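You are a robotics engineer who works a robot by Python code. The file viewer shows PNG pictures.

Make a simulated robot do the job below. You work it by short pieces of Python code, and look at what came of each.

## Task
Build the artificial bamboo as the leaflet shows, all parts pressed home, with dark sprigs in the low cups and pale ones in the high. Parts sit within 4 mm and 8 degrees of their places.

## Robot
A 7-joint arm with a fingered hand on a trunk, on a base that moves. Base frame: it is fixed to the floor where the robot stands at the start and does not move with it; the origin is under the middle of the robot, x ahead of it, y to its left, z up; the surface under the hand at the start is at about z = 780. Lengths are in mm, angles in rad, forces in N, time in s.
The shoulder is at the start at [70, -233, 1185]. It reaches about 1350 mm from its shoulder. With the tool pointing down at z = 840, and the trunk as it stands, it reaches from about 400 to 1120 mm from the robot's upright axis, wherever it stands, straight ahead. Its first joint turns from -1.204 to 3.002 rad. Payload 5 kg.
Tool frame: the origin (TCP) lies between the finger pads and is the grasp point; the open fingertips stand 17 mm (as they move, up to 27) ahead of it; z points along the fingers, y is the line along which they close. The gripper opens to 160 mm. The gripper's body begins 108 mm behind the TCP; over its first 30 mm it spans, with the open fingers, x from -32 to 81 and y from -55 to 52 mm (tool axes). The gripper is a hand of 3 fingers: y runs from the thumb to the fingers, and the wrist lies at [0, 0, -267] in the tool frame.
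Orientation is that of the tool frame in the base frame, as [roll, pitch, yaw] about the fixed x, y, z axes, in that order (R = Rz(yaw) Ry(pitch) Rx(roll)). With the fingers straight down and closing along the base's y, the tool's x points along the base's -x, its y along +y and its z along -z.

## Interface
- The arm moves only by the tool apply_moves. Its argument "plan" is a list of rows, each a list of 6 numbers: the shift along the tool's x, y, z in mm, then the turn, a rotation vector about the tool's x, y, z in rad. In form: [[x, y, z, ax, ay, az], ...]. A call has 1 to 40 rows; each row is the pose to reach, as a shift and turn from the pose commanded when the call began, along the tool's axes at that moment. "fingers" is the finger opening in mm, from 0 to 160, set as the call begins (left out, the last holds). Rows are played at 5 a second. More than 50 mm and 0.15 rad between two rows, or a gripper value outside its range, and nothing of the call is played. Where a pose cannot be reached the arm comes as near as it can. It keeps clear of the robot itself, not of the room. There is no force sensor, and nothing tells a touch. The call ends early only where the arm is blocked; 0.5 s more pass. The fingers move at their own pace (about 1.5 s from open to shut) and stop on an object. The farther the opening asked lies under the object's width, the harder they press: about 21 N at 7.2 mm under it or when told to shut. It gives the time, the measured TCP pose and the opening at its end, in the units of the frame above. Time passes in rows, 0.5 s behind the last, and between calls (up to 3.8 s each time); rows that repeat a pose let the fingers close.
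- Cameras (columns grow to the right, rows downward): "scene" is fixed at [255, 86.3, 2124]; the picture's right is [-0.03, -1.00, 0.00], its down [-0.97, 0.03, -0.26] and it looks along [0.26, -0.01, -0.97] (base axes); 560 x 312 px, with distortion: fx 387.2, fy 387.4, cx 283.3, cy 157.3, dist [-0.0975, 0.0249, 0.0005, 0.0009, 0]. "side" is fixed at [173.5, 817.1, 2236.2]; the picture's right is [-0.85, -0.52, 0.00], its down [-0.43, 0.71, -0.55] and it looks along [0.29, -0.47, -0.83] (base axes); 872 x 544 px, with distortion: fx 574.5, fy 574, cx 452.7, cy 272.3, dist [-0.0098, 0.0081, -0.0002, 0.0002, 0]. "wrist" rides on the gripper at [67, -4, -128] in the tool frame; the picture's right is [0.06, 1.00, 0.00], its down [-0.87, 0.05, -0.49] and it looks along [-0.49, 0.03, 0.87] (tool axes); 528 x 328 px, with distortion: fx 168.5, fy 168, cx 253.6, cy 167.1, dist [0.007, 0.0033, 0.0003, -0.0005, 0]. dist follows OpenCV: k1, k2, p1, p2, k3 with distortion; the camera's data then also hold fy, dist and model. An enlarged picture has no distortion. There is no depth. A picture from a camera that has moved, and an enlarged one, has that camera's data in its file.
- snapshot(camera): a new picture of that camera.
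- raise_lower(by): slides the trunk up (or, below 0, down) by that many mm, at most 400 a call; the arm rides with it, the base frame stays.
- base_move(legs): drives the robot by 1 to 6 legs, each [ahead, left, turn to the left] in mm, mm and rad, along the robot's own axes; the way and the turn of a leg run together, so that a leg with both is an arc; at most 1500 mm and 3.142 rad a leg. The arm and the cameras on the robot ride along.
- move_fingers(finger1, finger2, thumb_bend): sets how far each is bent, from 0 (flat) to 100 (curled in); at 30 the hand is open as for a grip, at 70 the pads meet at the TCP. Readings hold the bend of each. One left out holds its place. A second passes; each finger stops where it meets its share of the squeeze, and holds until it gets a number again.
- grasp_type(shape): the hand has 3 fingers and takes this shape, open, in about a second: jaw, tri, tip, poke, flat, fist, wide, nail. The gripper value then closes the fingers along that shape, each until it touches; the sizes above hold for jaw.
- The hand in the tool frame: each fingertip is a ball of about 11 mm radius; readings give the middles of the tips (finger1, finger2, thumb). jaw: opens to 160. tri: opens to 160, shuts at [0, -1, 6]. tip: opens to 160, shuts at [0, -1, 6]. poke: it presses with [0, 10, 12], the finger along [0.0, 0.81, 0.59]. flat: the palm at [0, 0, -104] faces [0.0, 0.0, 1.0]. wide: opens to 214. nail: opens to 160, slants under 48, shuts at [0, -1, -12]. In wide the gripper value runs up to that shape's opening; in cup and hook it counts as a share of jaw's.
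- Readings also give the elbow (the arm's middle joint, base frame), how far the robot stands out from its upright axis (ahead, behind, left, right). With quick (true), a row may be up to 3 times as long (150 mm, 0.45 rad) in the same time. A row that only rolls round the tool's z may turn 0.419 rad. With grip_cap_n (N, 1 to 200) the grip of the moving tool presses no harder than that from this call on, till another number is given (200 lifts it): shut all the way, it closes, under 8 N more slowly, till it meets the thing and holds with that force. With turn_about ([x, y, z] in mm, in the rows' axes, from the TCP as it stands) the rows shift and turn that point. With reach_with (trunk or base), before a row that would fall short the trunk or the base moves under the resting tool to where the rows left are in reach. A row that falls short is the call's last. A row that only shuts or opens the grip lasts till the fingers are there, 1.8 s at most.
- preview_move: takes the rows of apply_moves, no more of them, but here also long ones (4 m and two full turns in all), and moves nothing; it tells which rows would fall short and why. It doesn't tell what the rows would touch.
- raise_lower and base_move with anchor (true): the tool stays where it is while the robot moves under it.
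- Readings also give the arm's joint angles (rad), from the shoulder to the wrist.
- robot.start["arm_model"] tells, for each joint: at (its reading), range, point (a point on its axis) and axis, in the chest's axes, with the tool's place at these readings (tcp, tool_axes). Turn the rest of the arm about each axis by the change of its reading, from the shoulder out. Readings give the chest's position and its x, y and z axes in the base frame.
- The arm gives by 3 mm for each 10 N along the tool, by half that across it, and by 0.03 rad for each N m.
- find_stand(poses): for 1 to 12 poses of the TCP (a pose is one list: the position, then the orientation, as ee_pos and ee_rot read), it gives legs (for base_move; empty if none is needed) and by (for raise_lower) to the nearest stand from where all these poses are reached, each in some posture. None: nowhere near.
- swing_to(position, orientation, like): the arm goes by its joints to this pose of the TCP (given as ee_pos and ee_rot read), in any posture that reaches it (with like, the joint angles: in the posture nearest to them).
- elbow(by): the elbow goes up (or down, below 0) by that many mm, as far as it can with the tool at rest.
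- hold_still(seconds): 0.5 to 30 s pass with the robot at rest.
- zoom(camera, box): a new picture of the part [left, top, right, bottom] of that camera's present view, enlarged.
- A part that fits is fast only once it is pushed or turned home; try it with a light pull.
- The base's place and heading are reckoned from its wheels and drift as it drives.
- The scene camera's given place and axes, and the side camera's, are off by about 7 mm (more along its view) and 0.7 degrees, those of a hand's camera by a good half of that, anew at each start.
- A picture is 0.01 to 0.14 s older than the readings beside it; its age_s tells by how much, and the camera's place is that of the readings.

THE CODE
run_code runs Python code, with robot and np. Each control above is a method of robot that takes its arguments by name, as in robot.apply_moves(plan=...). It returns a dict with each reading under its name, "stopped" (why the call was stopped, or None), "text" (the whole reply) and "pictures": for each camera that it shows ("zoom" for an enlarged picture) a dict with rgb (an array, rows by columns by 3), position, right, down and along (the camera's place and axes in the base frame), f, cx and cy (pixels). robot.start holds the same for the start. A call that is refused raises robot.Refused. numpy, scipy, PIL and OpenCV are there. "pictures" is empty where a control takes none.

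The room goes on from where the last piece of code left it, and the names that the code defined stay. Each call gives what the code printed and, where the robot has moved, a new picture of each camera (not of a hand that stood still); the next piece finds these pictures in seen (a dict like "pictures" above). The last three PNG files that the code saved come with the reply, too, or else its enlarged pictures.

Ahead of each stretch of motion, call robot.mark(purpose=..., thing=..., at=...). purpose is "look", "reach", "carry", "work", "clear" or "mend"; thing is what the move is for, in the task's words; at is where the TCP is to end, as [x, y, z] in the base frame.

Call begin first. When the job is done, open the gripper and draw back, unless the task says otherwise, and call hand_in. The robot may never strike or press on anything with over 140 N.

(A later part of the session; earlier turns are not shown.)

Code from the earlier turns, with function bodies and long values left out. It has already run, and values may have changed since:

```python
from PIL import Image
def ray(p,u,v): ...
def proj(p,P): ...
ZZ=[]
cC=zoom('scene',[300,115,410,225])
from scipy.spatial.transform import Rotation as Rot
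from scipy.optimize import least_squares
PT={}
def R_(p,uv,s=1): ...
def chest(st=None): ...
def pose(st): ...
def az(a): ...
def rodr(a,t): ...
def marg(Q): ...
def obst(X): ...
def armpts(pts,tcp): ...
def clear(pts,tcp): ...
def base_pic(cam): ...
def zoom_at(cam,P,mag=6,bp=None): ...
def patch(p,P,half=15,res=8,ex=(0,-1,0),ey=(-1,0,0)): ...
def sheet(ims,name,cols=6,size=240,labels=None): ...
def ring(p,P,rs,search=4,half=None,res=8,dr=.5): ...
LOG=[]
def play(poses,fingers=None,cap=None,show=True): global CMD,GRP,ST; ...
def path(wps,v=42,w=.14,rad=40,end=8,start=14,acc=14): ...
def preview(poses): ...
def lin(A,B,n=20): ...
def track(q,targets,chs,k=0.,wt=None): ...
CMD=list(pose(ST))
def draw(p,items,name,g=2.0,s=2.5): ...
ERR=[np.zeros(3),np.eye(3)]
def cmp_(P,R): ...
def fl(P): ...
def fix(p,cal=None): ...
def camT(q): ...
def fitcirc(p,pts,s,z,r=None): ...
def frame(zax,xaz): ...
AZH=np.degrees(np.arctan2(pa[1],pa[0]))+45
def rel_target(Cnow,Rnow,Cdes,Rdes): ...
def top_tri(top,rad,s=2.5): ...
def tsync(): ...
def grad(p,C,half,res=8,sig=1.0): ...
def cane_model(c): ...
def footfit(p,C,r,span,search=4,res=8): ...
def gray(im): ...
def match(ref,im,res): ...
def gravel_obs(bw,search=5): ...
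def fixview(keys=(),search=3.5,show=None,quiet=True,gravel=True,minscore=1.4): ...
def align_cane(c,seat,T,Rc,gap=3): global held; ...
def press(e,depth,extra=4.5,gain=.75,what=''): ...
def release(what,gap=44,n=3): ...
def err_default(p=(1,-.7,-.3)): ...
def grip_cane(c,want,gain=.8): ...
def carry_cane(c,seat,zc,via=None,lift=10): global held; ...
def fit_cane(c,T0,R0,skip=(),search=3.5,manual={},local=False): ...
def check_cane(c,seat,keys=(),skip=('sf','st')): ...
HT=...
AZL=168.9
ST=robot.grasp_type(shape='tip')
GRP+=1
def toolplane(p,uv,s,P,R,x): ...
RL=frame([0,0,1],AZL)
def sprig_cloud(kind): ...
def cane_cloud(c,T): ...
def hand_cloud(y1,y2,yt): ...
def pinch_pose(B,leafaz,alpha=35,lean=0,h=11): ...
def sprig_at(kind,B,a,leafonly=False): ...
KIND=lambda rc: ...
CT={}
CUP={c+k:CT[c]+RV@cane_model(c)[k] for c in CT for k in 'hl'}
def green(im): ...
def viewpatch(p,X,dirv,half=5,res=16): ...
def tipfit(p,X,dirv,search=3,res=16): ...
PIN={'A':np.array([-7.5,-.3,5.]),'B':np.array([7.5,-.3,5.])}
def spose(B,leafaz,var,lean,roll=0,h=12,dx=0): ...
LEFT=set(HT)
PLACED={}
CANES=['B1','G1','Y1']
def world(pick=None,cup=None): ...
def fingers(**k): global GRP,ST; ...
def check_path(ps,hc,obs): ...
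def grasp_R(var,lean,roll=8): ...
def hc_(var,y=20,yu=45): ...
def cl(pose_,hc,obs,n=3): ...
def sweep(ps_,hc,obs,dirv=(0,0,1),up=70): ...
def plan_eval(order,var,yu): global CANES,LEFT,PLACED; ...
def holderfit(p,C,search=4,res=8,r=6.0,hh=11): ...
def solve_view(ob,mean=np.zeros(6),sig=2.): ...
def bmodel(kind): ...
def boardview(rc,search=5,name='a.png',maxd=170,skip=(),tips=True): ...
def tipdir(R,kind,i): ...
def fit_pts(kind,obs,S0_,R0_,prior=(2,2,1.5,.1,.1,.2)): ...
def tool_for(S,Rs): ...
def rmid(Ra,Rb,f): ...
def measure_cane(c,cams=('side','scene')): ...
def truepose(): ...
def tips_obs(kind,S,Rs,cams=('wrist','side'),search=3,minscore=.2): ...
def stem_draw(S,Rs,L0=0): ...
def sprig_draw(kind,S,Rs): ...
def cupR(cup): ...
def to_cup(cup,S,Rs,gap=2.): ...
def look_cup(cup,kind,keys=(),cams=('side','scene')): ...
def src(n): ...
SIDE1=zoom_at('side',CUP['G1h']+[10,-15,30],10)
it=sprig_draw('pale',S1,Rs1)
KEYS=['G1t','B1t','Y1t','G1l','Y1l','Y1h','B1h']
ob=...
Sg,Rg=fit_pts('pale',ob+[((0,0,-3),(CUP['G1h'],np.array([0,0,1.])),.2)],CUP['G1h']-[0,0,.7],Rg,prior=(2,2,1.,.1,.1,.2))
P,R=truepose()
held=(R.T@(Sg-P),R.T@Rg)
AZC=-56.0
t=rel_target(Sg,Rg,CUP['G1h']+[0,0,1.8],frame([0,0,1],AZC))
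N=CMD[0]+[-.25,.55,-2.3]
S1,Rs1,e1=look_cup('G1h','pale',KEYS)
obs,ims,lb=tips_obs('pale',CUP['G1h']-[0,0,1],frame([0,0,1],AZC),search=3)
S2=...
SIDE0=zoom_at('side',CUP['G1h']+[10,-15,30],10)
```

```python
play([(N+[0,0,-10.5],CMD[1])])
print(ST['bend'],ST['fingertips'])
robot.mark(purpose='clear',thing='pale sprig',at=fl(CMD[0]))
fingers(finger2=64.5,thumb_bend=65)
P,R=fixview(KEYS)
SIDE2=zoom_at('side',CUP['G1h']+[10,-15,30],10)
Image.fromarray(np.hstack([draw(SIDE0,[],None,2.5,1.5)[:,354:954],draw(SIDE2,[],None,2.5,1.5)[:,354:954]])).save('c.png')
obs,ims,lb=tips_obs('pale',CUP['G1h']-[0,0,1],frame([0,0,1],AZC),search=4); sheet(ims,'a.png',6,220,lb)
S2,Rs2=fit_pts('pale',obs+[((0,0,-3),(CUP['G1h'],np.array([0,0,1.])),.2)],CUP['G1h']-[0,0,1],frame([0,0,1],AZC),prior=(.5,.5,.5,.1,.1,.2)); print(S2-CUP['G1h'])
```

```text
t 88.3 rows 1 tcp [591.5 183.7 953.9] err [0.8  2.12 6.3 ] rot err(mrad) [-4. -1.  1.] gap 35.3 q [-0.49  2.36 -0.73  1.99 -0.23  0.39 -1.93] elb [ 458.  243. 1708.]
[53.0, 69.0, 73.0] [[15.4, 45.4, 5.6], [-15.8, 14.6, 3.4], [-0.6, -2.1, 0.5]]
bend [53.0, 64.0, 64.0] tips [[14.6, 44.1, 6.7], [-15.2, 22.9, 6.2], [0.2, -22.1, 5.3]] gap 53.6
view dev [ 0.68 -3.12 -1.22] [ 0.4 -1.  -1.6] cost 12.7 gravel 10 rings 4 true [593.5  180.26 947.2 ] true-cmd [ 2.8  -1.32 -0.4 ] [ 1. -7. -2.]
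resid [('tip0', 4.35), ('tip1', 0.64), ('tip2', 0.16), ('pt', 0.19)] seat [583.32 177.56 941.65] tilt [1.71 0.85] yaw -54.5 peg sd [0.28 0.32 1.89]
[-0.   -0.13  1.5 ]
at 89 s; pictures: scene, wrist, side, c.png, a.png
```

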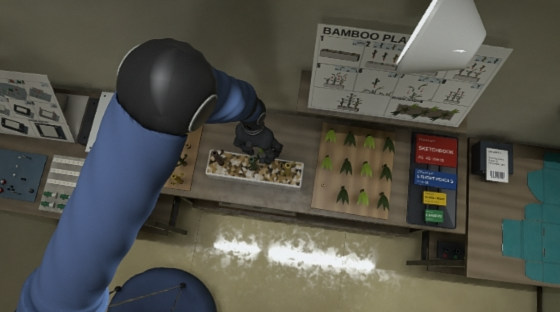

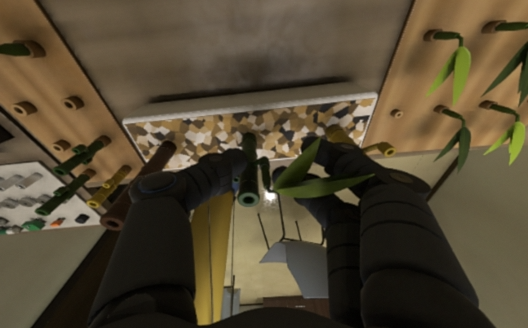

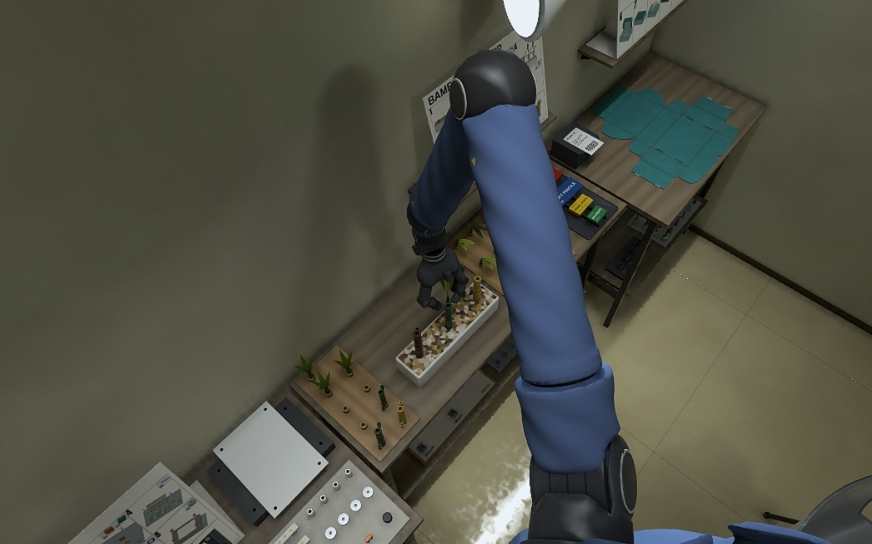

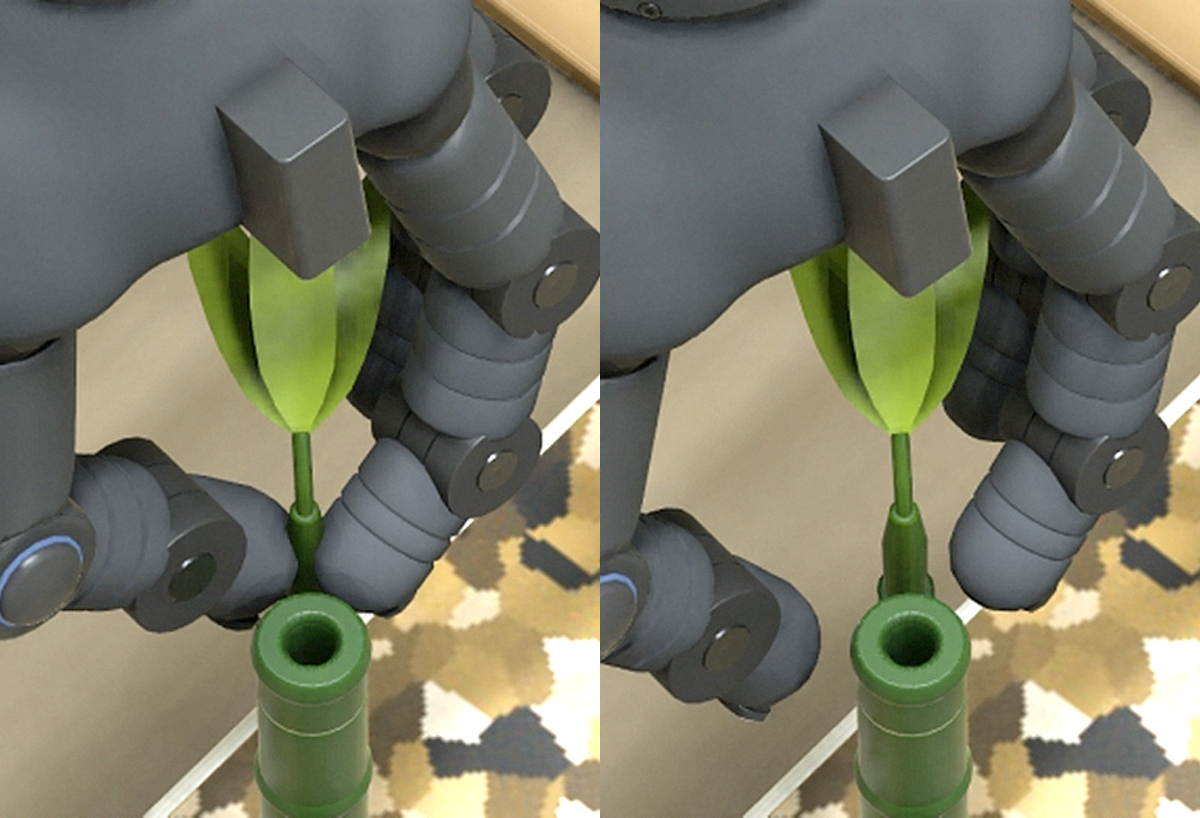

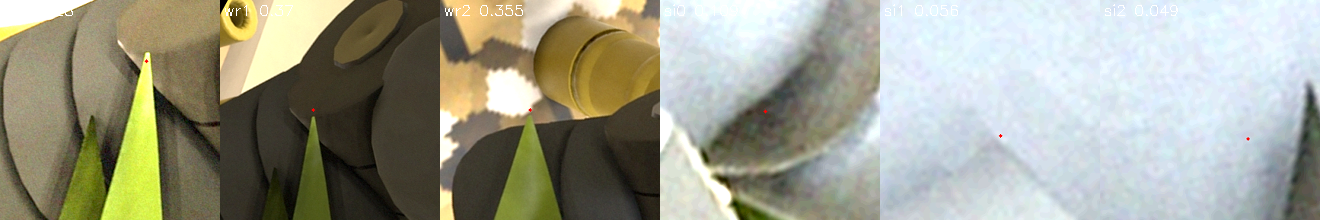

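```python
PLACED['G1h']=1
def ispic(v): return isinstance(v,dict) and 'rgb' in v
for k,v in list(globals().items()):
    if ispic(v): print(k,v.get('cam'),round(v['f']),end=' | ')
    elif isinstance(v,dict) and len(v) and any(ispic(x) for x in v.values()): print('\nDICT',k,[(kk,x.get('cam'),round(x['f'])) for kk,x in v.items() if ispic(x)][:40])
    elif isinstance(v,list) and len(v) and (ispic(v[0]) or (isinstance(v[0],tuple) and any(ispic(y) for y in v[0]))): print('\nLIST',k,len(v))
print({k:PT[k] for k in PT if k.startswith('bd')})
```

```text
DICT seen [('scene', None, 387), ('wrist', None, 168), ('side', None, 574)]
p scene 2242 | 
DICT Z [(0, None, 5006), (1, None, 5002), (2, None, 5006), (3, None, 5002)]

DICT S0 [('scene', 'scene', 387), ('wrist', 'wrist', 168), ('side', 'side', 574)]
pc scene 938 | 
LIST ZZ 8
sA side 2310 | sB side 2605 | sC side 2501 | cA scene 1030 | cB scene 1960 | cC scene 1085 | s1 side 3119 | s2 side 5680 | s3 side 6017 | c1 scene 1829 | c2 scene 2512 | c3 scene 1935 | h1 side 2836 | h2 scene 1438 | w0 wrist 253 | w1 wrist 743 | w2 wrist 614 | w3 wrist 327 | o1 side 1357 | o2 scene 762 | q scene 5711 | q2 side 8040 | bw wrist 168 | wa wrist 557 | wb wrist 370 | bs side 574 | pc_ scene 1829 | f1 wrist 552 | f2 side 4012 | 
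LIST KN 4
q1 wrist 1009 | pw wrist 1011 | qs side 6878 | qc_ scene 3382 | q3 scene 3472 | wq wrist 841 | qs_ side 4596 | qw_ wrist 502 | za wrist 2010 | zb wrist 1682 | w_ wrist 168 | SIDE0 side 5745 | SC0 scene 4633 | SIDE1 side 5745 | SC1 scene 3089 | SIDE2 side 5745 | {'bdL1': array([511.88, 435.42, 784.57]), 'bdR1': array([751.43, -54.6 , 784.98]), 'bdR2': array([438.28,   6.38, 785.05]), 'bdR3': array([ 386.32, -257.48,  784.75]), 'bdR4': array([ 699.23, -320.44,  784.91]), 'bdL2': array([537.75, 581.95, 785.01]), 'bdL3': array([826.37, 381.26, 784.94])}
at 89 s; pictures: none, as the robot has not moved
```

```python
cands={k:v for k,v in globals().items() if ispic(v) and v.get('cam')=='scene' and v['f']>700}
cands.update({f'ZZ{i}':(z if ispic(z) else [y for y in z if ispic(y)][0]) for i,z in enumerate(ZZ)})
ctr=np.array([570,-155,786.3])
for k,v in cands.items():
    if v.get('cam')!='scene': continue
    uv=proj(fix(v),np.array([PT['bdR1'],PT['bdR2'],PT['bdR3'],PT['bdR4']])); h,w=v['rgb'].shape[:2]
    print(k,round(v['f']),((uv>0)&(uv<[w,h])).all(1))
def same(v):
    b=base_pic(v['cam']); h,w=v['rgb'].shape[:2]; c=ray(fix(v),w/2,h/2); return zoom_at(v['cam'],c[0]+c[1]*1400,v['f']/b['f']*0.98,b)
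```

```text
p 2242 [False False False False]
pc 938 [ True False False  True]
cA 1030 [False False False False]
cB 1960 [False False False False]
cC 1085 [ True  True  True  True]
c1 1829 [False False False False]
c2 2512 [False False False False]
c3 1935 [False  True False False]
h2 1438 [False False False False]
o2 762 [ True False False  True]
q 5711 [False False False False]
pc_ 1829 [False False False False]
qc_ 3382 [False False False False]
q3 3472 [False False False False]
SC0 4633 [False False False False]
SC1 3089 [False False False False]
at 89 s; pictures: none, as the robot has not moved
```

```python
def board_shift(old,show='a.png'):
    new=zoom_at('scene',ctr,2.8); D=[];X=[]
    for rc,H in HT0.items():
        for off in ([15,33],[15,-33],[-50,33]):
            c=H+RL@[-off[0],off[1],0]; c[2]=786.3
            a=patch(old,c,16,2); b=patch(new,c,16+9,2); d,s=match(a,b,2)
            if s>.8: D.append(d[:2]);X.append(c[:2])
        c=H.copy(); d,s=match(patch(old,c,14,2),patch(new,c,23,2),2); print(rc,d[:2],round(float(s),2),end='; ')
        if s>.8: D.append(d[:2]);X.append(c[:2])
    for k in ('bdR1','bdR2','bdR3','bdR4'):
        d,s=match(patch(old,PT[k],8,2),patch(new,PT[k],17,2),2); print(k,d[:2],round(float(s),2),end='; ')
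        if s>.8: D.append(d[:2]);X.append(PT[k][:2])
    D=np.array(D);X=np.array(X)-ctr[:2]
    f=lambda x:(x[:2]+x[2]*np.c_[-X[:,1],X[:,0]]-D).ravel()
    s=least_squares(f,np.zeros(3),loss='cauchy',f_scale=.3,x_scale=[1,1,.005]); print('\nshift',s.x[:2],'deg',np.degrees(s.x[2]).round(2),'n',len(D),'med',np.median(np.abs(s.fun)).round(2))
    Image.fromarray(np.hstack([patch(old,ctr,200,1.7),patch(new,ctr,200,1.7)])).save(show)
    return s.x
HT0={k:v.copy() for k,v in HT.items()}
bs_=board_shift(cC)
```

```text
(0, 0) [-4.49  6.57] 0.43; (0, 1) [-0.69  4.18] 0.99; (0, 2) [-0.96  4.23] 0.98; (0, 3) [-1.23  4.32] 0.98; (1, 0) [-0.44  3.79] 0.96; (1, 1) [-0.59  3.78] 0.99; (1, 2) [-0.99  3.81] 0.98; (1, 3) [-1.2   3.88] 0.98; (2, 0) [-0.59  3.18] 0.97; (2, 1) [-0.86  3.44] 0.93; (2, 2) [-0.99  3.17] 0.97; (2, 3) [-1.33  3.36] 0.91; bdR1 [-0.64  2.67] 0.96; bdR2 [-0.39  4.23] 0.95; bdR3 [-1.84  4.18] 0.96; bdR4 [-1.85  2.88] 0.85; 
shift [-0.75  3.79] deg -0.2 n 51 med 0.36
at 89 s; pictures: a.png
```

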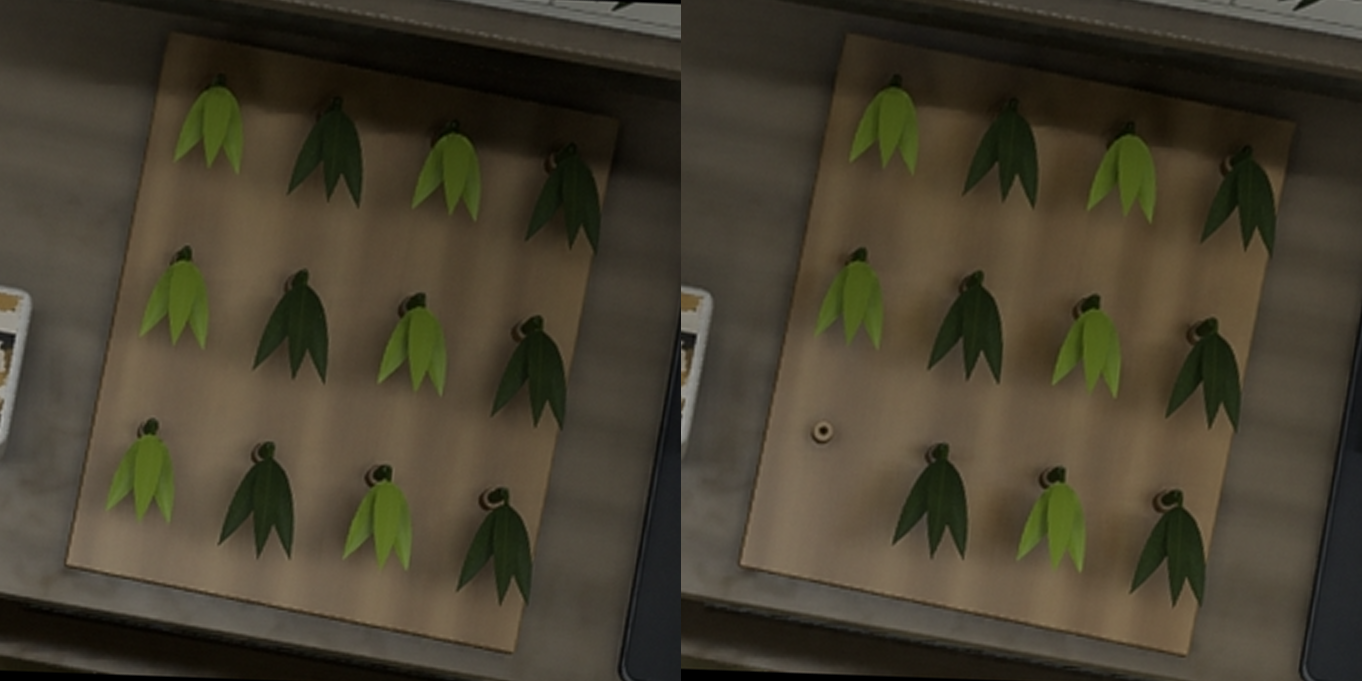

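```python
def move_board(sh,deg):
    global AZL,RL
    Rz=rodr([0,0,1],np.radians(deg))
    for k in HT0: HT[k]=ctr+Rz@(HT0[k]-ctr)+[sh[0],sh[1],0]
    AZL=168.9+deg; RL=frame([0,0,1],AZL)
move_board([-.8,3.65],-.25)
BOARD_REF=zoom_at('scene',ctr,2.8); HT1={k:v.copy() for k,v in HT.items()}
p=zoom_at('scene',HT[0,0],6); print(ring(p,HT[0,0],[5.6,2.9],3)[0]-HT[0,0],ring.last)
PIN['C']=np.array([7.5,4.2,5.]); PIN['A']=np.array([-7.5,4.2,5.])
def hcs(var,state,yu=55):
    yf,yt=(24.5,-16.5) if state=='open' else (14,-5)
    return hand_cloud(yu,yf,yt) if var in 'AD' else hand_cloud(yf,yu,yt)
def plan_eval2(order,var,yu,roll=10,h=14):
    global LEFT,PLACED,CANES
    sv=(LEFT,PLACED,CANES); LEFT=set(LEFT); PLACED=dict(PLACED)
    for cup,rc,L in order:
        CANES=[c for c in CT if int(c[1])<=int(cup[1])]
        a=sweep(spose(HT[rc],AZL,var,L,roll,h),hcs(var,'open',yu),world(rc)); LEFT.discard(rc); la=AZH+(0 if cup[2]=='h' else 180)
        o=world(None,cup); b=sweep(spose(CUP[cup],la,var,L,0,h),hcs(var,'shut',yu),o); PLACED[cup]=1
        c=sweep(spose(CUP[cup],la,var,L,0,h-10),hcs(var,'open',yu),{**o,'own':sprig_at(KIND(rc),CUP[cup],la,True)},up=84)
        print(cup,rc,L,'pick',a[:2],'put',b[:2],'leave',c[:2])
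    LEFT,PLACED,CANES=sv
ORDER=[('Y1l',(2,3),28),('B1h',(2,2),28),('B1l',(2,1),28),('G1l',(1,3),10),('Y1h',(1,2),8),('G2h',(2,0),28),('G2l',(1,1),10),('Y2l',(0,3),5),('Y2h',(0,2),3),('G3h',(1,0),10),('G3l',(0,1),5)]
plan_eval2(ORDER,'C',55)
P,R=truepose(); o=world(None,'G1h'); o['G1h']=sprig_at('pale',CUP['G1h'],-55,True)
for dv in ((0,0,1),(0,0,1)+.25*az(AZH),(0,0,1)-.25*az(AZH),(0,0,1)+.2*az(AZH-90)): print(dv,sweep((P,R),hand_cloud(44,23,-22),o,dv,100))
```

```text
[-0.5  0.6  0. ] (array([5.6, 2.4]), np.float64(2.23))
Y1l (2, 3) 28 pick [('board', 9.4, 'tht'), ((2, 3), 9.4, 'tht')] put [('Y1', 5.2, 'tht'), ('G1h', 11.8, 'f1')] leave [('own', 5.8, 'th'), ('G1h', 7.1, 'f1')]
B1h (2, 2) 28 pick [('board', 9.4, 'tht'), ((2, 2), 9.4, 'tht')] put [('B1', 5.4, 'tht'), ('G1', 61.0, 'f1')] leave [('own', 5.8, 'th'), ('B1', 8.5, 'f1t')]
B1l (2, 1) 28 pick [('board', 9.4, 'tht'), ((2, 1), 9.4, 'tht')] put [('B1', 5.3, 'tht'), ('B1h', 14.9, 'f2t')] leave [('own', 5.8, 'th'), ('B1', 8.3, 'f1t')]
G1l (1, 3) 10 pick [((1, 3), 9.3, 'tht'), ('board', 11.0, 'tht')] put [('G1', 5.1, 'tht'), ('B1h', 8.3, 'f1')] leave [('B1h', 4.2, 'f1'), ('own', 6.3, 'tht')]
Y1h (1, 2) 8 pick [((1, 2), 9.2, 'tht'), ('board', 11.2, 'tht')] put [('Y1', 5.3, 'tht'), ('shelf', 12.6, 'palm')] leave [('own', 6.1, 'tht'), ('Y1', 8.1, 'f1t')]
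G2h (2, 0) 28 pick [('board', 9.4, 'tht'), ((2, 0), 9.4, 'tht')] put [('G2', 6.6, 'tht'), ('shelf', 19.5, 'cam')] leave [('own', 5.8, 'th'), ('G2', 9.7, 'f1t')]
G2l (1, 1) 10 pick [((1, 1), 9.3, 'tht'), ('board', 11.0, 'tht')] put [('G2', 6.6, 'tht'), ('G2h', 14.3, 'f2t')] leave [('own', 6.3, 'tht'), ('G2', 9.2, 'f1t')]
Y2l (0, 3) 5 pick [((0, 3), 9.2, 'tht'), ('board', 11.5, 'tht')] put [('Y2', 6.6, 'tht'), ('G2h', 8.1, 'f1')] leave [('G2h', 4.3, 'f1'), ('own', 6.3, 'tht')]
Y2h (0, 2) 3 pick [((0, 2), 9.1, 'tht'), ('board', 11.8, 'tht')] put [('Y2', 6.7, 'tht'), ('Y2l', 16.7, 'f2t')] leave [('own', 6.1, 'tht'), ('Y2', 9.1, 'f1t')]
G3h (1, 0) 10 pick [((1, 0), 9.3, 'tht'), ('board', 11.0, 'tht')] put [('G3', 7.8, 'tht'), ('G2h', 36.9, 'tht')] leave [('own', 6.2, 'tht'), ('G3', 10.4, 'f1t')]
G3l (0, 1) 5 pick [((0, 1), 9.2, 'tht'), ('board', 11.5, 'tht')] put [('G3', 7.8, 'tht'), ('G3h', 14.3, 'f2t')] leave [('own', 6.3, 'tht'), ('G3', 10.3, 'f1t')]
(0, 0, 1) [('G1h', -9.2, 'f1t'), ('G1', 9.6, 'tht'), ('Y1', 29.2, 'f1')]
[ 0.14 -0.21  1.  ] [('G1h', -9.1, 'f1t'), ('G1', 9.6, 'tht'), ('Y1', 29.2, 'f1')]
[-0.14  0.21  1.  ] [('G1h', -7.2, 'f1t'), ('G1', 8.1, 'tht'), ('Y1', 29.2, 'f1')]
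[-0.17 -0.11  1.  ] [('G1h', -0.6, 'f1t'), ('G1', 6.1, 'tht'), ('Y1', 29.0, 'f1')]
at 89 s; pictures: 1027_zoom.png, 1029_zoom.png
```

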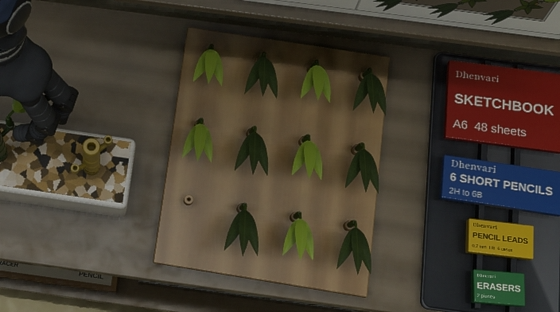

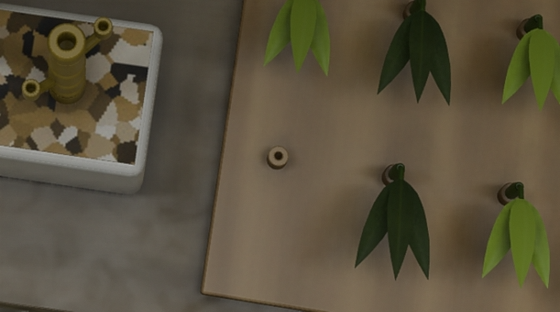

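```python
P,R=truepose(); hc=hand_cloud(44,23,-22); C=CUP['G1h']
print(cl((P,R),hc,o))
def turned(psi,d,s):
    D=rodr([0,0,1],np.radians(psi)); return (C+D@(P-C)+d+[0,0,s],D@R)
res=[]
for psi in (-10,-18,-26,-34):
  for dl in (-4,0,4):
    for dn in (0,3,6):
        d=dl*az(AZH)+dn*az(AZH-90)
        ps=lin((P,R),turned(psi,d,8),3)+lin(turned(psi,d,8),turned(psi,d,100),14)
        m=sorted([cl(p,hc,o)[0] for p in ps],key=lambda x:x[1])[0]; res.append((m[1],psi,dl,dn,m))
for r in sorted(res,reverse=True)[:6]: print(r)
```

```text
[('G1h', -0.3, 'f1'), ('G1', 9.6, 'tht'), ('Y1', 29.2, 'f1')]
(9.4, -26, -4, 6, ('G1', 9.4, 'f2t'))
(8.8, -26, 0, 3, ('G1h', 8.8, 'f1'))
(8.7, -26, 4, 3, ('G1h', 8.7, 'tht'))
(8.7, -26, 0, 6, ('G1h', 8.7, 'tht'))
(7.5, -26, 0, 0, ('G1', 7.5, 'f2t'))
(7.5, -34, -4, 6, ('G1', 7.5, 'f2t'))
at 89 s; pictures: none, as the robot has not moved
```

```python
def armcheck(ps):
    ch=chest(ST); o=track(ST['joint angles'],ps,ch)
    c=[float(clear(x[1][None],x[3])[0]) for x in o]
    return 'arm clearance',round(min(c)),int(np.argmin(c)),'q end',o[-1][0].round(2),'marg',round(float(min(marg(x[0]) for x in o)),2)
def pathcheck(ps,hc,obs):
    r=[(cl((P+ERR[0],R),hc,obs)[0],i) for i,(P,R) in enumerate(ps)]
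    print(len(ps),'rows',sorted(r,key=lambda x:x[0][1])[:3]); print(armcheck(ps)); print(preview(ps).split('\n')[0])
tsync(); rc=(2,3); L=28
G=spose(HT[rc],AZL,'C',L,10,14); print(G[0],np.degrees(np.arctan2(G[1][1,0],G[1][0,0])))
w1=cmp_(*turned(-25,3*az(AZH-90),9)); w2=cmp_(*turned(-25,3*az(AZH-90),95))
Hh=(G[0]+[0,0,80],G[1])
w3=(np.array([575,20,1010.]),rmid(w2[1],G[1],.45)); w4=(Hh[0]+[-25,25,35],G[1])
ps=path([w1,w2,w3,w4,Hh],rad=[2,20,60,30],v=45)
o=world(rc); o['G1h']=sprig_at('pale',CUP['G1h'],-55,True)
pathcheck(ps,hc,o)
print(sweep(G,hcs('C','open'),world(rc),up=84)); print(cl(Hh,hc,world()),cl(Hh,hcs('C','open'),world()))
print(armcheck(ps+lin(Hh,G,4)))
```

```text
[ 672.64 -286.69  816.89] 140.5689530194183
31 rows [(('shelf', 0.1, 'palm'), 18), (('shelf', 0.6, 'palm'), 17), (('shelf', 0.7, 'palm'), 15)]
('arm clearance', -17, 29, 'q end', array([ 0.98,  1.78, -1.89,  0.96, -0.23,  0.68,  0.74]), 'marg', 0.17)
would fall short: row 26, 27, 28, 29, 30, 31 (row 26: joint 1, 7 at its end (1 is at the shoulder); short by 6.0 mm and 1.693 rad; another posture of the arm reaches the last pose; with reach_with the robot looks for a place from which the rows are in reach)
[('board', 9.4, 'tht'), ((2, 3), 9.4, 'tht'), ('shelf', 13.6, 'f2t')]
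[('shelf', 22.8, 'f2'), ((2, 3), 37.9, 'tht'), ((2, 2), 56.3, 'f1t')] [('shelf', 13.6, 'f2t'), ((2, 3), 38.7, 'tht'), ((2, 2), 56.3, 'f1t')]
('arm clearance', -17, 29, 'q end', array([ 1.16,  1.66, -2.32,  0.85,  0.1 ,  0.68,  0.98]), 'marg', 0.17)
at 89 s; pictures: scene, wrist, side
```

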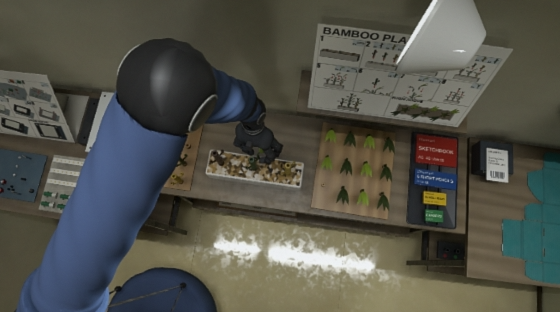

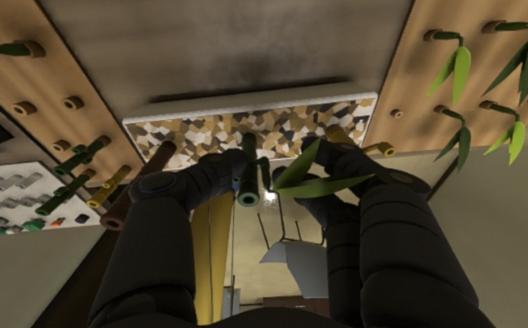

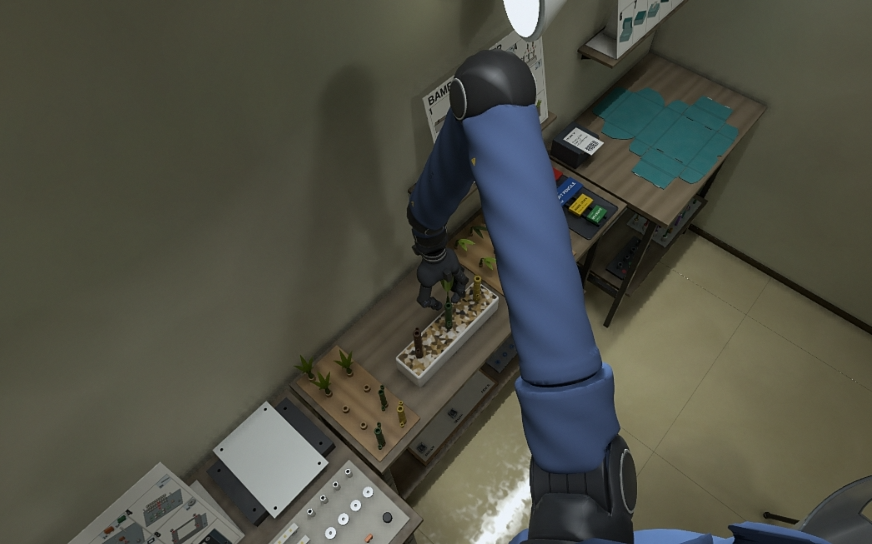

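```python
def mkrows(poses):
    P0,R0=CMD; rows=[]; last=np.zeros(3)
    for P,R in poses:
        v=Rot.from_matrix(R0.T@R).as_rotvec(); n=np.linalg.norm(v)
        if n>1e-6:
            v2=v*(n-2*np.pi)/n
            if np.linalg.norm(v2-last)<np.linalg.norm(v-last): v=v2
        last=v; rows.append([float(x) for x in np.concatenate([R0.T@(P-P0),v])])
    return rows
def preview(poses): return robot.preview_move(plan=mkrows(poses))['text']
def play(poses,fingers=None,cap=None,show=True):
    global ST,GRP,CMD
    rows=mkrows(poses); kw={}
    if fingers is not None: kw['fingers']=float(fingers)
    if cap is not None: kw['grip_cap_n']=cap
    ST=robot.apply_moves(plan=rows,**kw); GRP+=1
    CMD=[np.array(poses[-1][0],float),poses[-1][1]]
    p,r=pose(ST); LOG.append((CMD[0].copy(),CMD[1].copy(),p,r,ST['joint angles']))
    if ST['stopped'] or 'short' in ST['text'] or 'block' in ST['text']: print('!!',ST['stopped'],ST['text'])
    if show: print('t',ST['t'],'rows',len(rows),'tcp',p,'err',p-CMD[0],'rot err(mrad)',(1000*Rot.from_matrix(r@CMD[1].T).as_rotvec()).round(),'gap',ST['finger_gap'],'q',np.array(ST['joint angles']),'elb',np.round(ST['elbow']))
    return ST
print(preview(ps))
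ch=chest(ST); qh=track(ST['joint angles'],ps,ch)[-1][0]
hco=hcs('C','open'); W=world(rc)
for L in (28,34):
  G=spose(HT[rc],AZL,'C',L,10,14)
  for up in (0,15,30,45,60,75,90):
    row=[]
    for back in (0,10,20,35):
        X=(G[0]+[0,0,up]+back*az(AZL),G[1]); t=track(qh,[X]*3,ch)[-1]; Xa,r=armpts(t[1][None],t[3][None]); d=(obst(Xa)-r)[0]
        row.append((round(d.min()),int(d.argmin()),cl(X,hco,W)[0][:2]))
    print(L,up,row)
print(t[1].round())
```

```text
every row is in reach
fingertips at the last pose, as now bent (base frame): [[688.0, -242.0, 901.0], [698.0, -276.0, 906.0], [664.0, -304.0, 887.0]]
28 0 [(21, 18, ('board', 9.4)), (28, 18, ('board', 9.4)), (35, 18, ((2, 3), 6.4)), (47, 18, ((2, 3), 3.3))]
28 15 [(10, 18, ((2, 3), 9.9)), (18, 18, ((2, 3), 7.4)), (26, 18, ((2, 3), 3.7)), (39, 18, ((2, 3), 0.6))]
28 30 [(1, 18, ((2, 3), 9.7)), (10, 18, ((2, 3), 3.6)), (20, 18, ((2, 3), -0.2)), (34, 18, ((2, 3), -5.9))]
28 45 [(-4, 18, ('shelf', 13.6)), (6, 18, ((2, 3), 7.5)), (16, 18, ((2, 3), 2.3)), (31, 18, ((2, 3), -3.0))]
28 60 [(-5, 18, ('shelf', 13.6)), (5, 18, ((2, 3), 18.3)), (12, 20, ((2, 3), 13.3)), (23, 20, ((2, 3), 7.8))]
28 75 [(-13, 20, ('shelf', 13.6)), (-6, 20, ('shelf', 23.6)), (2, 20, ((2, 3), 24.4)), (15, 20, ((2, 3), 18.7))]
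28 90 [(-23, 20, ('shelf', 13.6)), (-14, 20, ('shelf', 23.6)), (-4, 20, ('shelf', 33.6)), (10, 20, ((2, 3), 31.4))]
34 0 [(48, 18, ('board', 8.9)), (55, 18, ((2, 3), 8.6)), (63, 18, ((2, 3), 5.0)), (75, 18, ((2, 3), 2.3))]
34 15 [(38, 18, ((2, 3), 10.0)), (46, 18, ((2, 3), 6.8)), (54, 18, ((2, 3), 3.3)), (67, 18, ((2, 3), 0.2))]
34 30 [(29, 18, ((2, 3), 9.9)), (38, 18, ((2, 3), 3.8)), (47, 18, ((2, 3), -0.1)), (61, 18, ((2, 3), -6.1))]
34 45 [(23, 18, ((2, 3), 13.8)), (33, 18, ((2, 3), 7.5)), (42, 18, ((2, 3), 2.1)), (55, 20, ((2, 3), -3.4))]
34 60 [(20, 18, ('shelf', 16.2)), (27, 20, ((2, 3), 18.2)), (34, 20, ((2, 3), 13.1)), (45, 20, ((2, 3), 7.6))]
34 75 [(9, 20, ('shelf', 16.2)), (16, 20, ('shelf', 26.2)), (25, 20, ((2, 3), 24.2)), (38, 20, ((2, 3), 18.4))]
34 90 [(0, 20, ('shelf', 16.2)), (9, 20, ('shelf', 26.2)), (18, 20, ('shelf', 36.2)), (32, 20, ((2, 3), 31.0))]
[[  87.  636. 1383.]
 [ 119.  554. 1383.]
 [ 134.  388. 1408.]
 [ 193.   -2. 1436.]
 [ 438. -248. 1190.]
 [ 489. -297. 1127.]
 [ 519. -293. 1082.]]
at 89 s; pictures: scene, wrist, side
```

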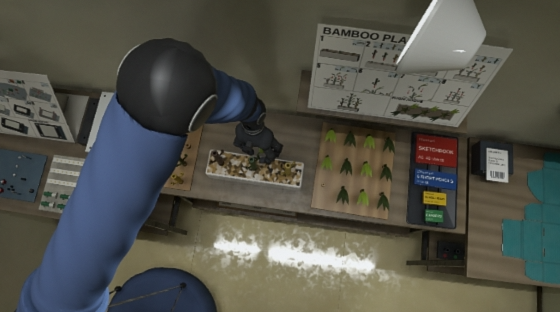

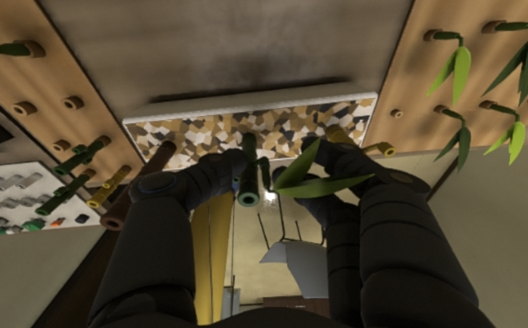

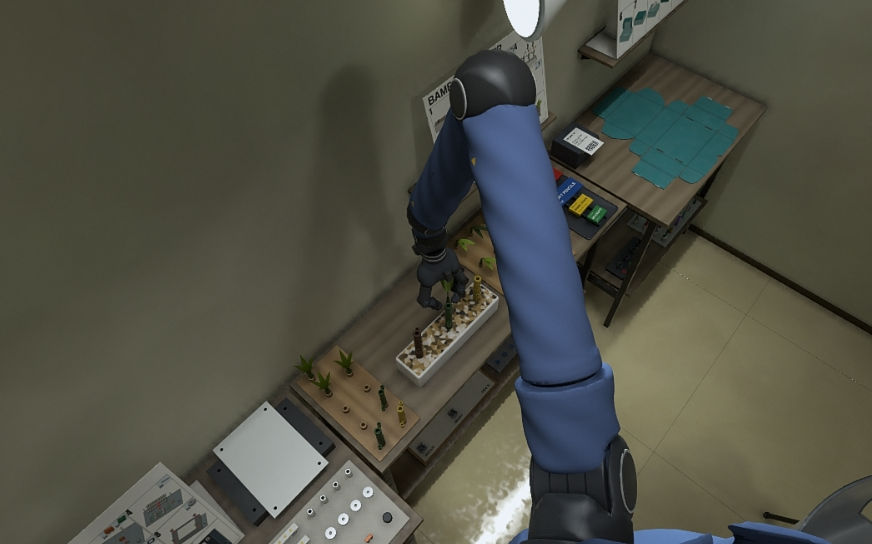

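```python
def armd(X,q):
    t=track(q,[X]*4,ch)[-1]; Xa,r=armpts(t[1][None],t[3][None]); d=(obst(Xa)-r)[0]; return round(d.min()),int(d.argmin())
qp=np.array(ST['joint angles'])
for cup,rc_ in (('B1h',(2,2)),('G2h',(2,0)),('Y1h',(1,2)),('Y2h',(0,2)),('G3h',(1,0))):
    for L in ((28,31,34) if rc_[0]==2 else (0,5,10)):
        X=spose(CUP[cup],AZH,'C',L,0,14); Y=spose(HT[rc_],AZL,'C',L,10,14)
        print(cup,L,'put',[armd((X[0]+[0,0,u],X[1]),qp) for u in (0,35,70)],[a for a in sweep(X,hcs('C','open'),{}) if a[0]=='shelf'],'pick',[armd((Y[0]+[0,0,u],Y[1]),qh) for u in (0,35,70)])
plan_eval2([('Y1l',(2,3),34),('B1h',(2,2),31),('B1l',(2,1),34)],'C',55)
```

```text
B1h 28 put [(67, 18), (67, 18), (67, 18)] [('shelf', 110.2, 'palm')] pick [(16, 17), (-2, 18), (-9, 20)]
B1h 31 put [(58, 18), (58, 18), (58, 18)] [('shelf', 106.2, 'palm')] pick [(32, 17), (12, 18), (1, 20)]
B1h 34 put [(49, 18), (49, 18), (49, 18)] [('shelf', 102.4, 'palm')] pick [(47, 18), (26, 18), (12, 20)]
G2h 28 put [(26, 18), (29, 18), (34, 18)] [('shelf', 19.5, 'cam')] pick [(11, 17), (-4, 18), (-10, 20)]
G2h 31 put [(13, 18), (17, 18), (21, 18)] [('shelf', 13.5, 'cam')] pick [(26, 17), (10, 18), (-1, 20)]
G2h 34 put [(3, 18), (5, 18), (10, 18)] [('shelf', 8.8, 'cam')] pick [(42, 17), (24, 18), (10, 20)]
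Y1h 0 put [(38, 21), (40, 22), (42, 22)] [('shelf', 26.3, 'palm')] pick [(-37, 17), (-32, 18), (-26, 20)]
Y1h 5 put [(28, 21), (31, 21), (34, 22)] [('shelf', 17.4, 'palm')] pick [(-8, 17), (-8, 18), (-8, 20)]
Y1h 10 put [(18, 21), (21, 21), (27, 22)] [('shelf', 9.4, 'palm')] pick [(20, 17), (15, 18), (10, 20)]
Y2h 0 put [(44, 22), (60, 22), (71, 22)] [('shelf', 21.9, 'th')] pick [(66, 17), (69, 18), (72, 18)]
Y2h 5 put [(36, 22), (54, 22), (62, 22)] [('shelf', 18.2, 'th')] pick [(93, 17), (92, 18), (91, 20)]
Y2h 10 put [(29, 22), (45, 22), (53, 22)] [('shelf', 14.8, 'th')] pick [(118, 18), (115, 18), (110, 20)]
G3h 0 put [(142, 22), (150, 22), (155, 22)] [('shelf', 119.9, 'cam')] pick [(-37, 17), (-34, 18), (-29, 20)]
G3h 5 put [(133, 22), (139, 22), (140, 18)] [('shelf', 107.3, 'cam')] pick [(-10, 17), (-11, 18), (-11, 20)]
G3h 10 put [(119, 18), (124, 18), (124, 18)] [('shelf', 95.3, 'cam')] pick [(17, 17), (12, 18), (8, 20)]
Y1l (2, 3) 34 pick [('board', 8.9, 'tht'), ((2, 3), 9.4, 'tht')] put [('Y1', 5.2, 'tht'), ('G1h', 11.2, 'f2')] leave [('own', 5.4, 'th'), ('Y1', 8.7, 'f1t')]
B1h (2, 2) 31 pick [('board', 9.2, 'tht'), ((2, 2), 9.4, 'tht')] put [('B1', 5.4, 'tht'), ('G1', 60.2, 'f1')] leave [('own', 5.5, 'th'), ('B1', 8.6, 'f1t')]
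B1l (2, 1) 34 pick [('board', 8.9, 'tht'), ((2, 1), 9.4, 'tht')] put [('B1', 5.3, 'tht'), ('B1h', 15.7, 'f2t')] leave [('own', 5.4, 'th'), ('B1', 8.5, 'f1t')]
at 89 s; pictures: none, as the robot has not moved
```

```python
def hover_of(rc,L,up=70,back=None,dl=None,h=14):
    back={0:0,1:6,2:14}[rc[0]] if back is None else back; dl={0:0,1:3,2:3}[rc[0]] if dl is None else dl
    X=spose(HT[rc],AZL,'C',L+dl,10,h); return (X[0]+[0,0,up]+back*az(AZL),X[1])
rc=(2,3); L=33; G=spose(HT[rc],AZL,'C',L,10,14); Hh=hover_of(rc,L)
w3=(np.array([545,30,1010.]),rmid(w2[1],Hh[1],.55)); w4=(Hh[0]+70*az(AZL-20)+[0,0,35],Hh[1])
ps=path([w1,w2,w3,w4,Hh],rad=[2,20,80,40],v=46)
pathcheck(ps,hc,{**o,rc:world()[rc]})
print(cl(Hh,hcs('C','open'),world()))
```

```text
32 rows [(('G1h', 1.9, 'f1'), 0), (('G1h', 7.1, 'f1'), 1), (('G1', 9.6, 'f2t'), 2)]
('arm clearance', 30, 31, 'q end', array([ 1.24,  1.85, -2.13,  1.03, -0.08,  0.61,  0.74]), 'marg', 0.17)
every row is in reach
[((2, 3), 23.2, 'tht'), ('shelf', 31.2, 'f2t'), ((2, 2), 43.9, 'f1t')]
at 89 s; pictures: scene, wrist, side
```

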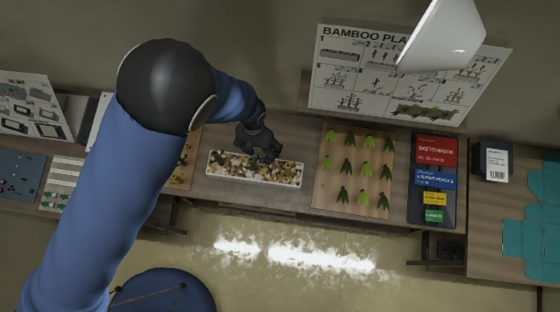

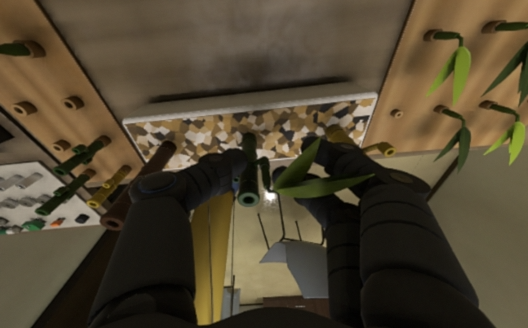

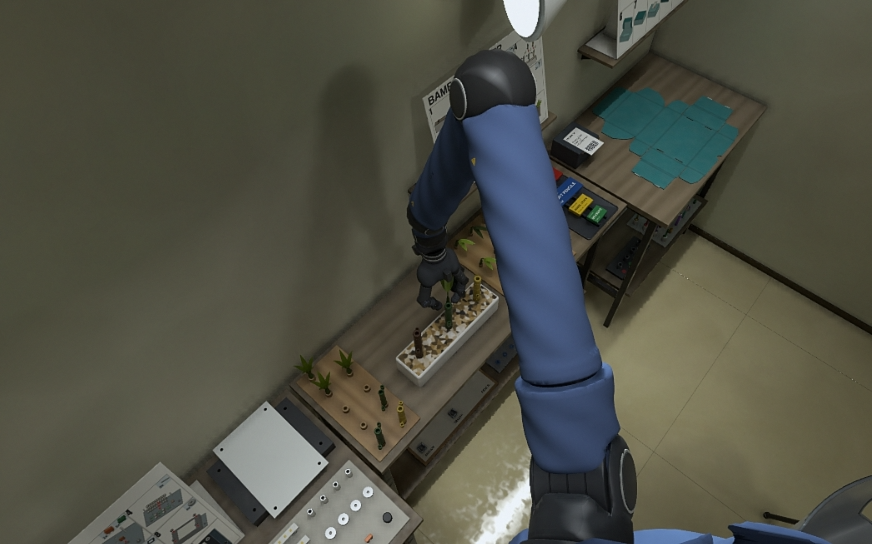

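```python
robot.mark(purpose='reach',thing='dark sprig',at=fl(G[0]))
play(ps)
fingers(finger1=63,finger2=48,thumb_bend=66.8)
P,R=boardview(rc)
SIDE3=zoom_at('side',CUP['G1h']+[10,-15,30],10)
Image.fromarray(np.hstack([draw(SIDE2,[],None,2.5,1.5)[:,354:954],draw(SIDE3,[],None,2.5,1.5)[:,354:954]])).save('c.png')
```

```text
t 96.2 rows 32 tcp [ 660.1 -284.9  888.2] err [ 1.98 -0.98  1.2 ] rot err(mrad) [-0.  1.  3.] gap 53.4 q [ 1.21  1.87 -2.07  1.06 -0.11  0.6   0.71] elb [ 187.   -0. 1414.]
bend [63.0, 48.0, 66.0] tips [[14.9, 24.7, 5.8], [-14.7, 53.7, 6.2], [0.0, -19.8, 5.1]] gap 31.4
(2, 3) [0.  0.2 0. ] (0.52, 0.19)
(2, 2) [0.1 0.4 0. ] (0.71, 0.41)
(2, 1) [0.4 0.8 0. ] (0.1, 0.41)
tip 0 [0.02 0.27 0.05] 0.653
tip 1 [0.18 0.33 0.12] 0.609
tip 2 [0.31 0.21 0.13] 0.638
view dev [-1.64  1.24  3.22] [-1.4 -0.6 -0.4] cost 2.0 n 5 true-cmd [ 3.59 -2.5  -0.06] [-3.  2.  2.]
at 98 s; pictures: scene, wrist, side, a.png, c.png
```

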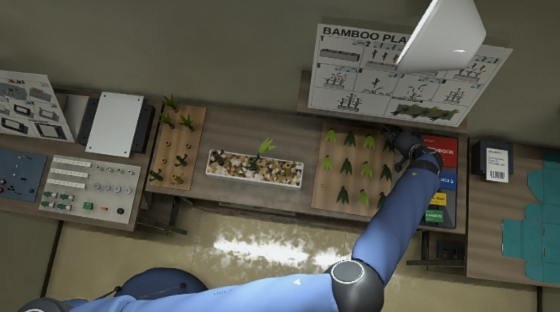

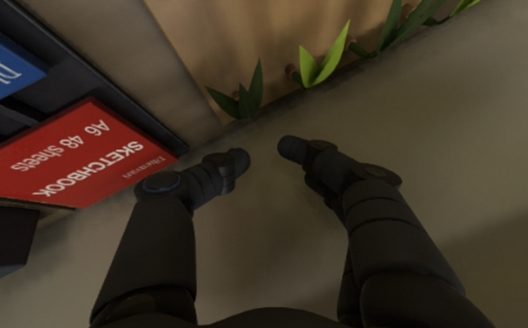

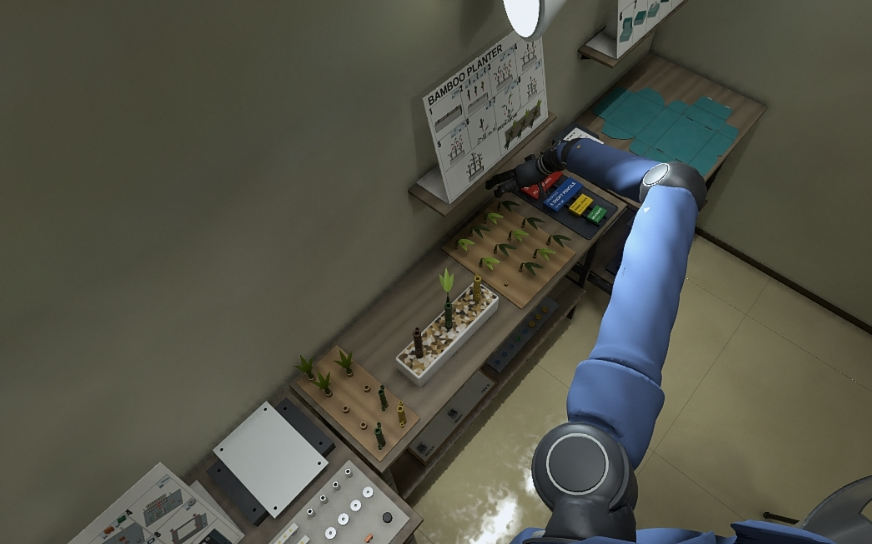

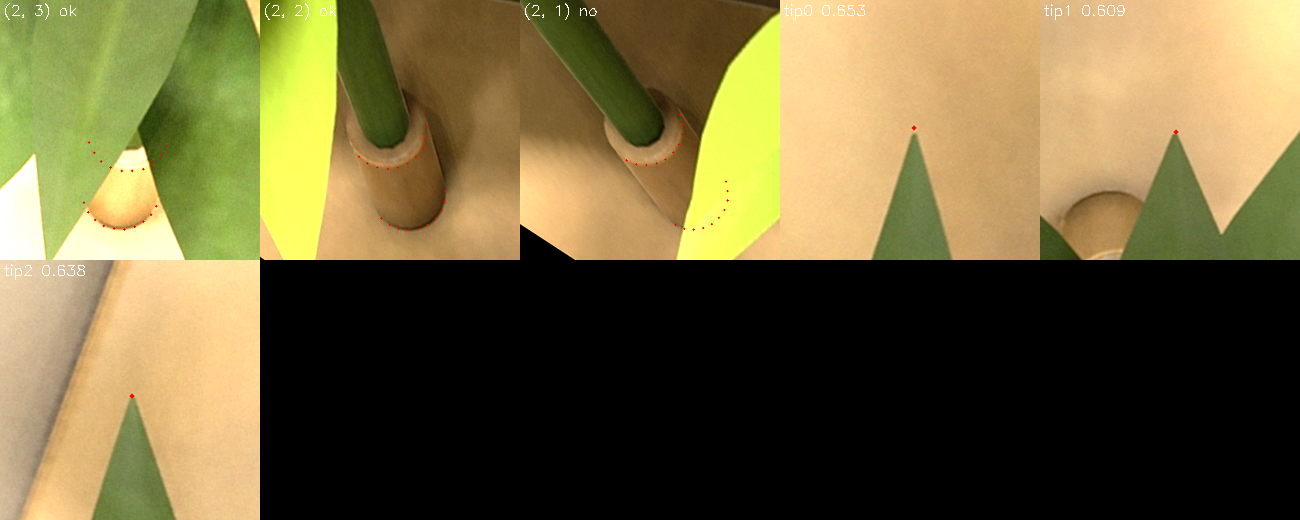

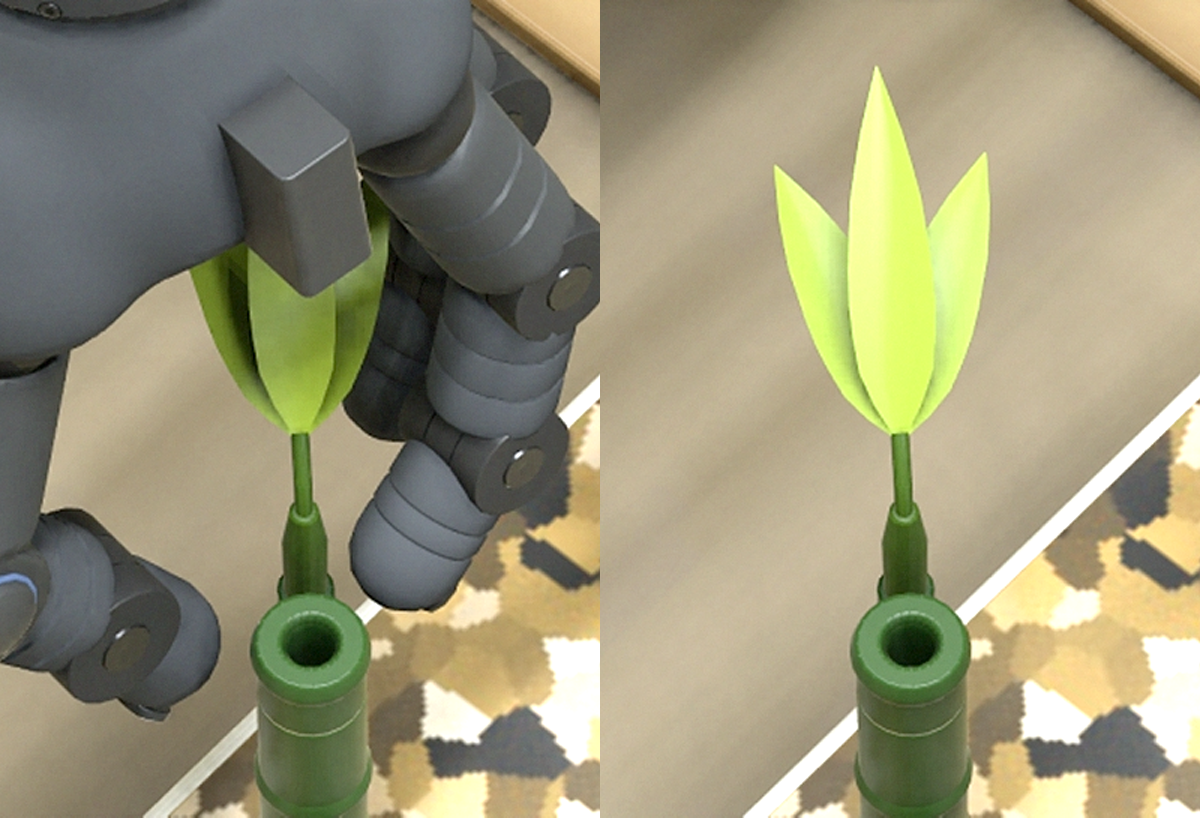

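```python
def placed_pose(cup,cams=('side','scene'),yaw0=0,search=3.5,name='b.png'):
    kind='pale' if cup[2]=='h' else 'dark'; S,Rs=CUP[cup]-[0,0,.5],rodr([0,0,1],np.radians(yaw0))@cupR(cup)
    obs,ims,lb=tips_obs(kind,S,Rs,cams,search,.17)
    if name and ims: sheet(ims,name,6,220,lb)
    S,Rs=fit_pts(kind,obs+[((0,0,-3),(CUP[cup],np.array([0,0,1.])),.2)],S,Rs,prior=(.5,.5,2,.1,.1,.2)); print(cup,'seat-cup',S-CUP[cup]); return S,Rs
placed_pose('G1h')
tsync()
def descent(rc,G):
    return path([cmp_(G[0]+[0,0,40]+2*az(AZL),G[1]),cmp_(*G)],v=22,rad=15,end=5,start=10)
ps=descent(rc,G); pathcheck(ps,hand_cloud(24.7,54,-19.8),world(rc))
```

```text
resid [('tip0', 0.15), ('tip2', 0.15), ('pt', 0.0)] seat [583.32 177.71 938.63] tilt [0.03 0.43] yaw -54.8 peg sd [0.29 0.29 0.83]
G1h seat-cup [ 0.    0.02 -1.53]
5 rows [(('board', 7.7, 'tht'), 4), (((2, 3), 10.5, 'tht'), 1), (((2, 3), 10.8, 'f1t'), 2)]
('arm clearance', 27, 1, 'q end', array([ 1.42,  1.73, -2.47,  0.91,  0.07,  0.63,  0.87]), 'marg', 0.1)
every row is in reach
at 98 s; pictures: scene, wrist, side, b.png
```

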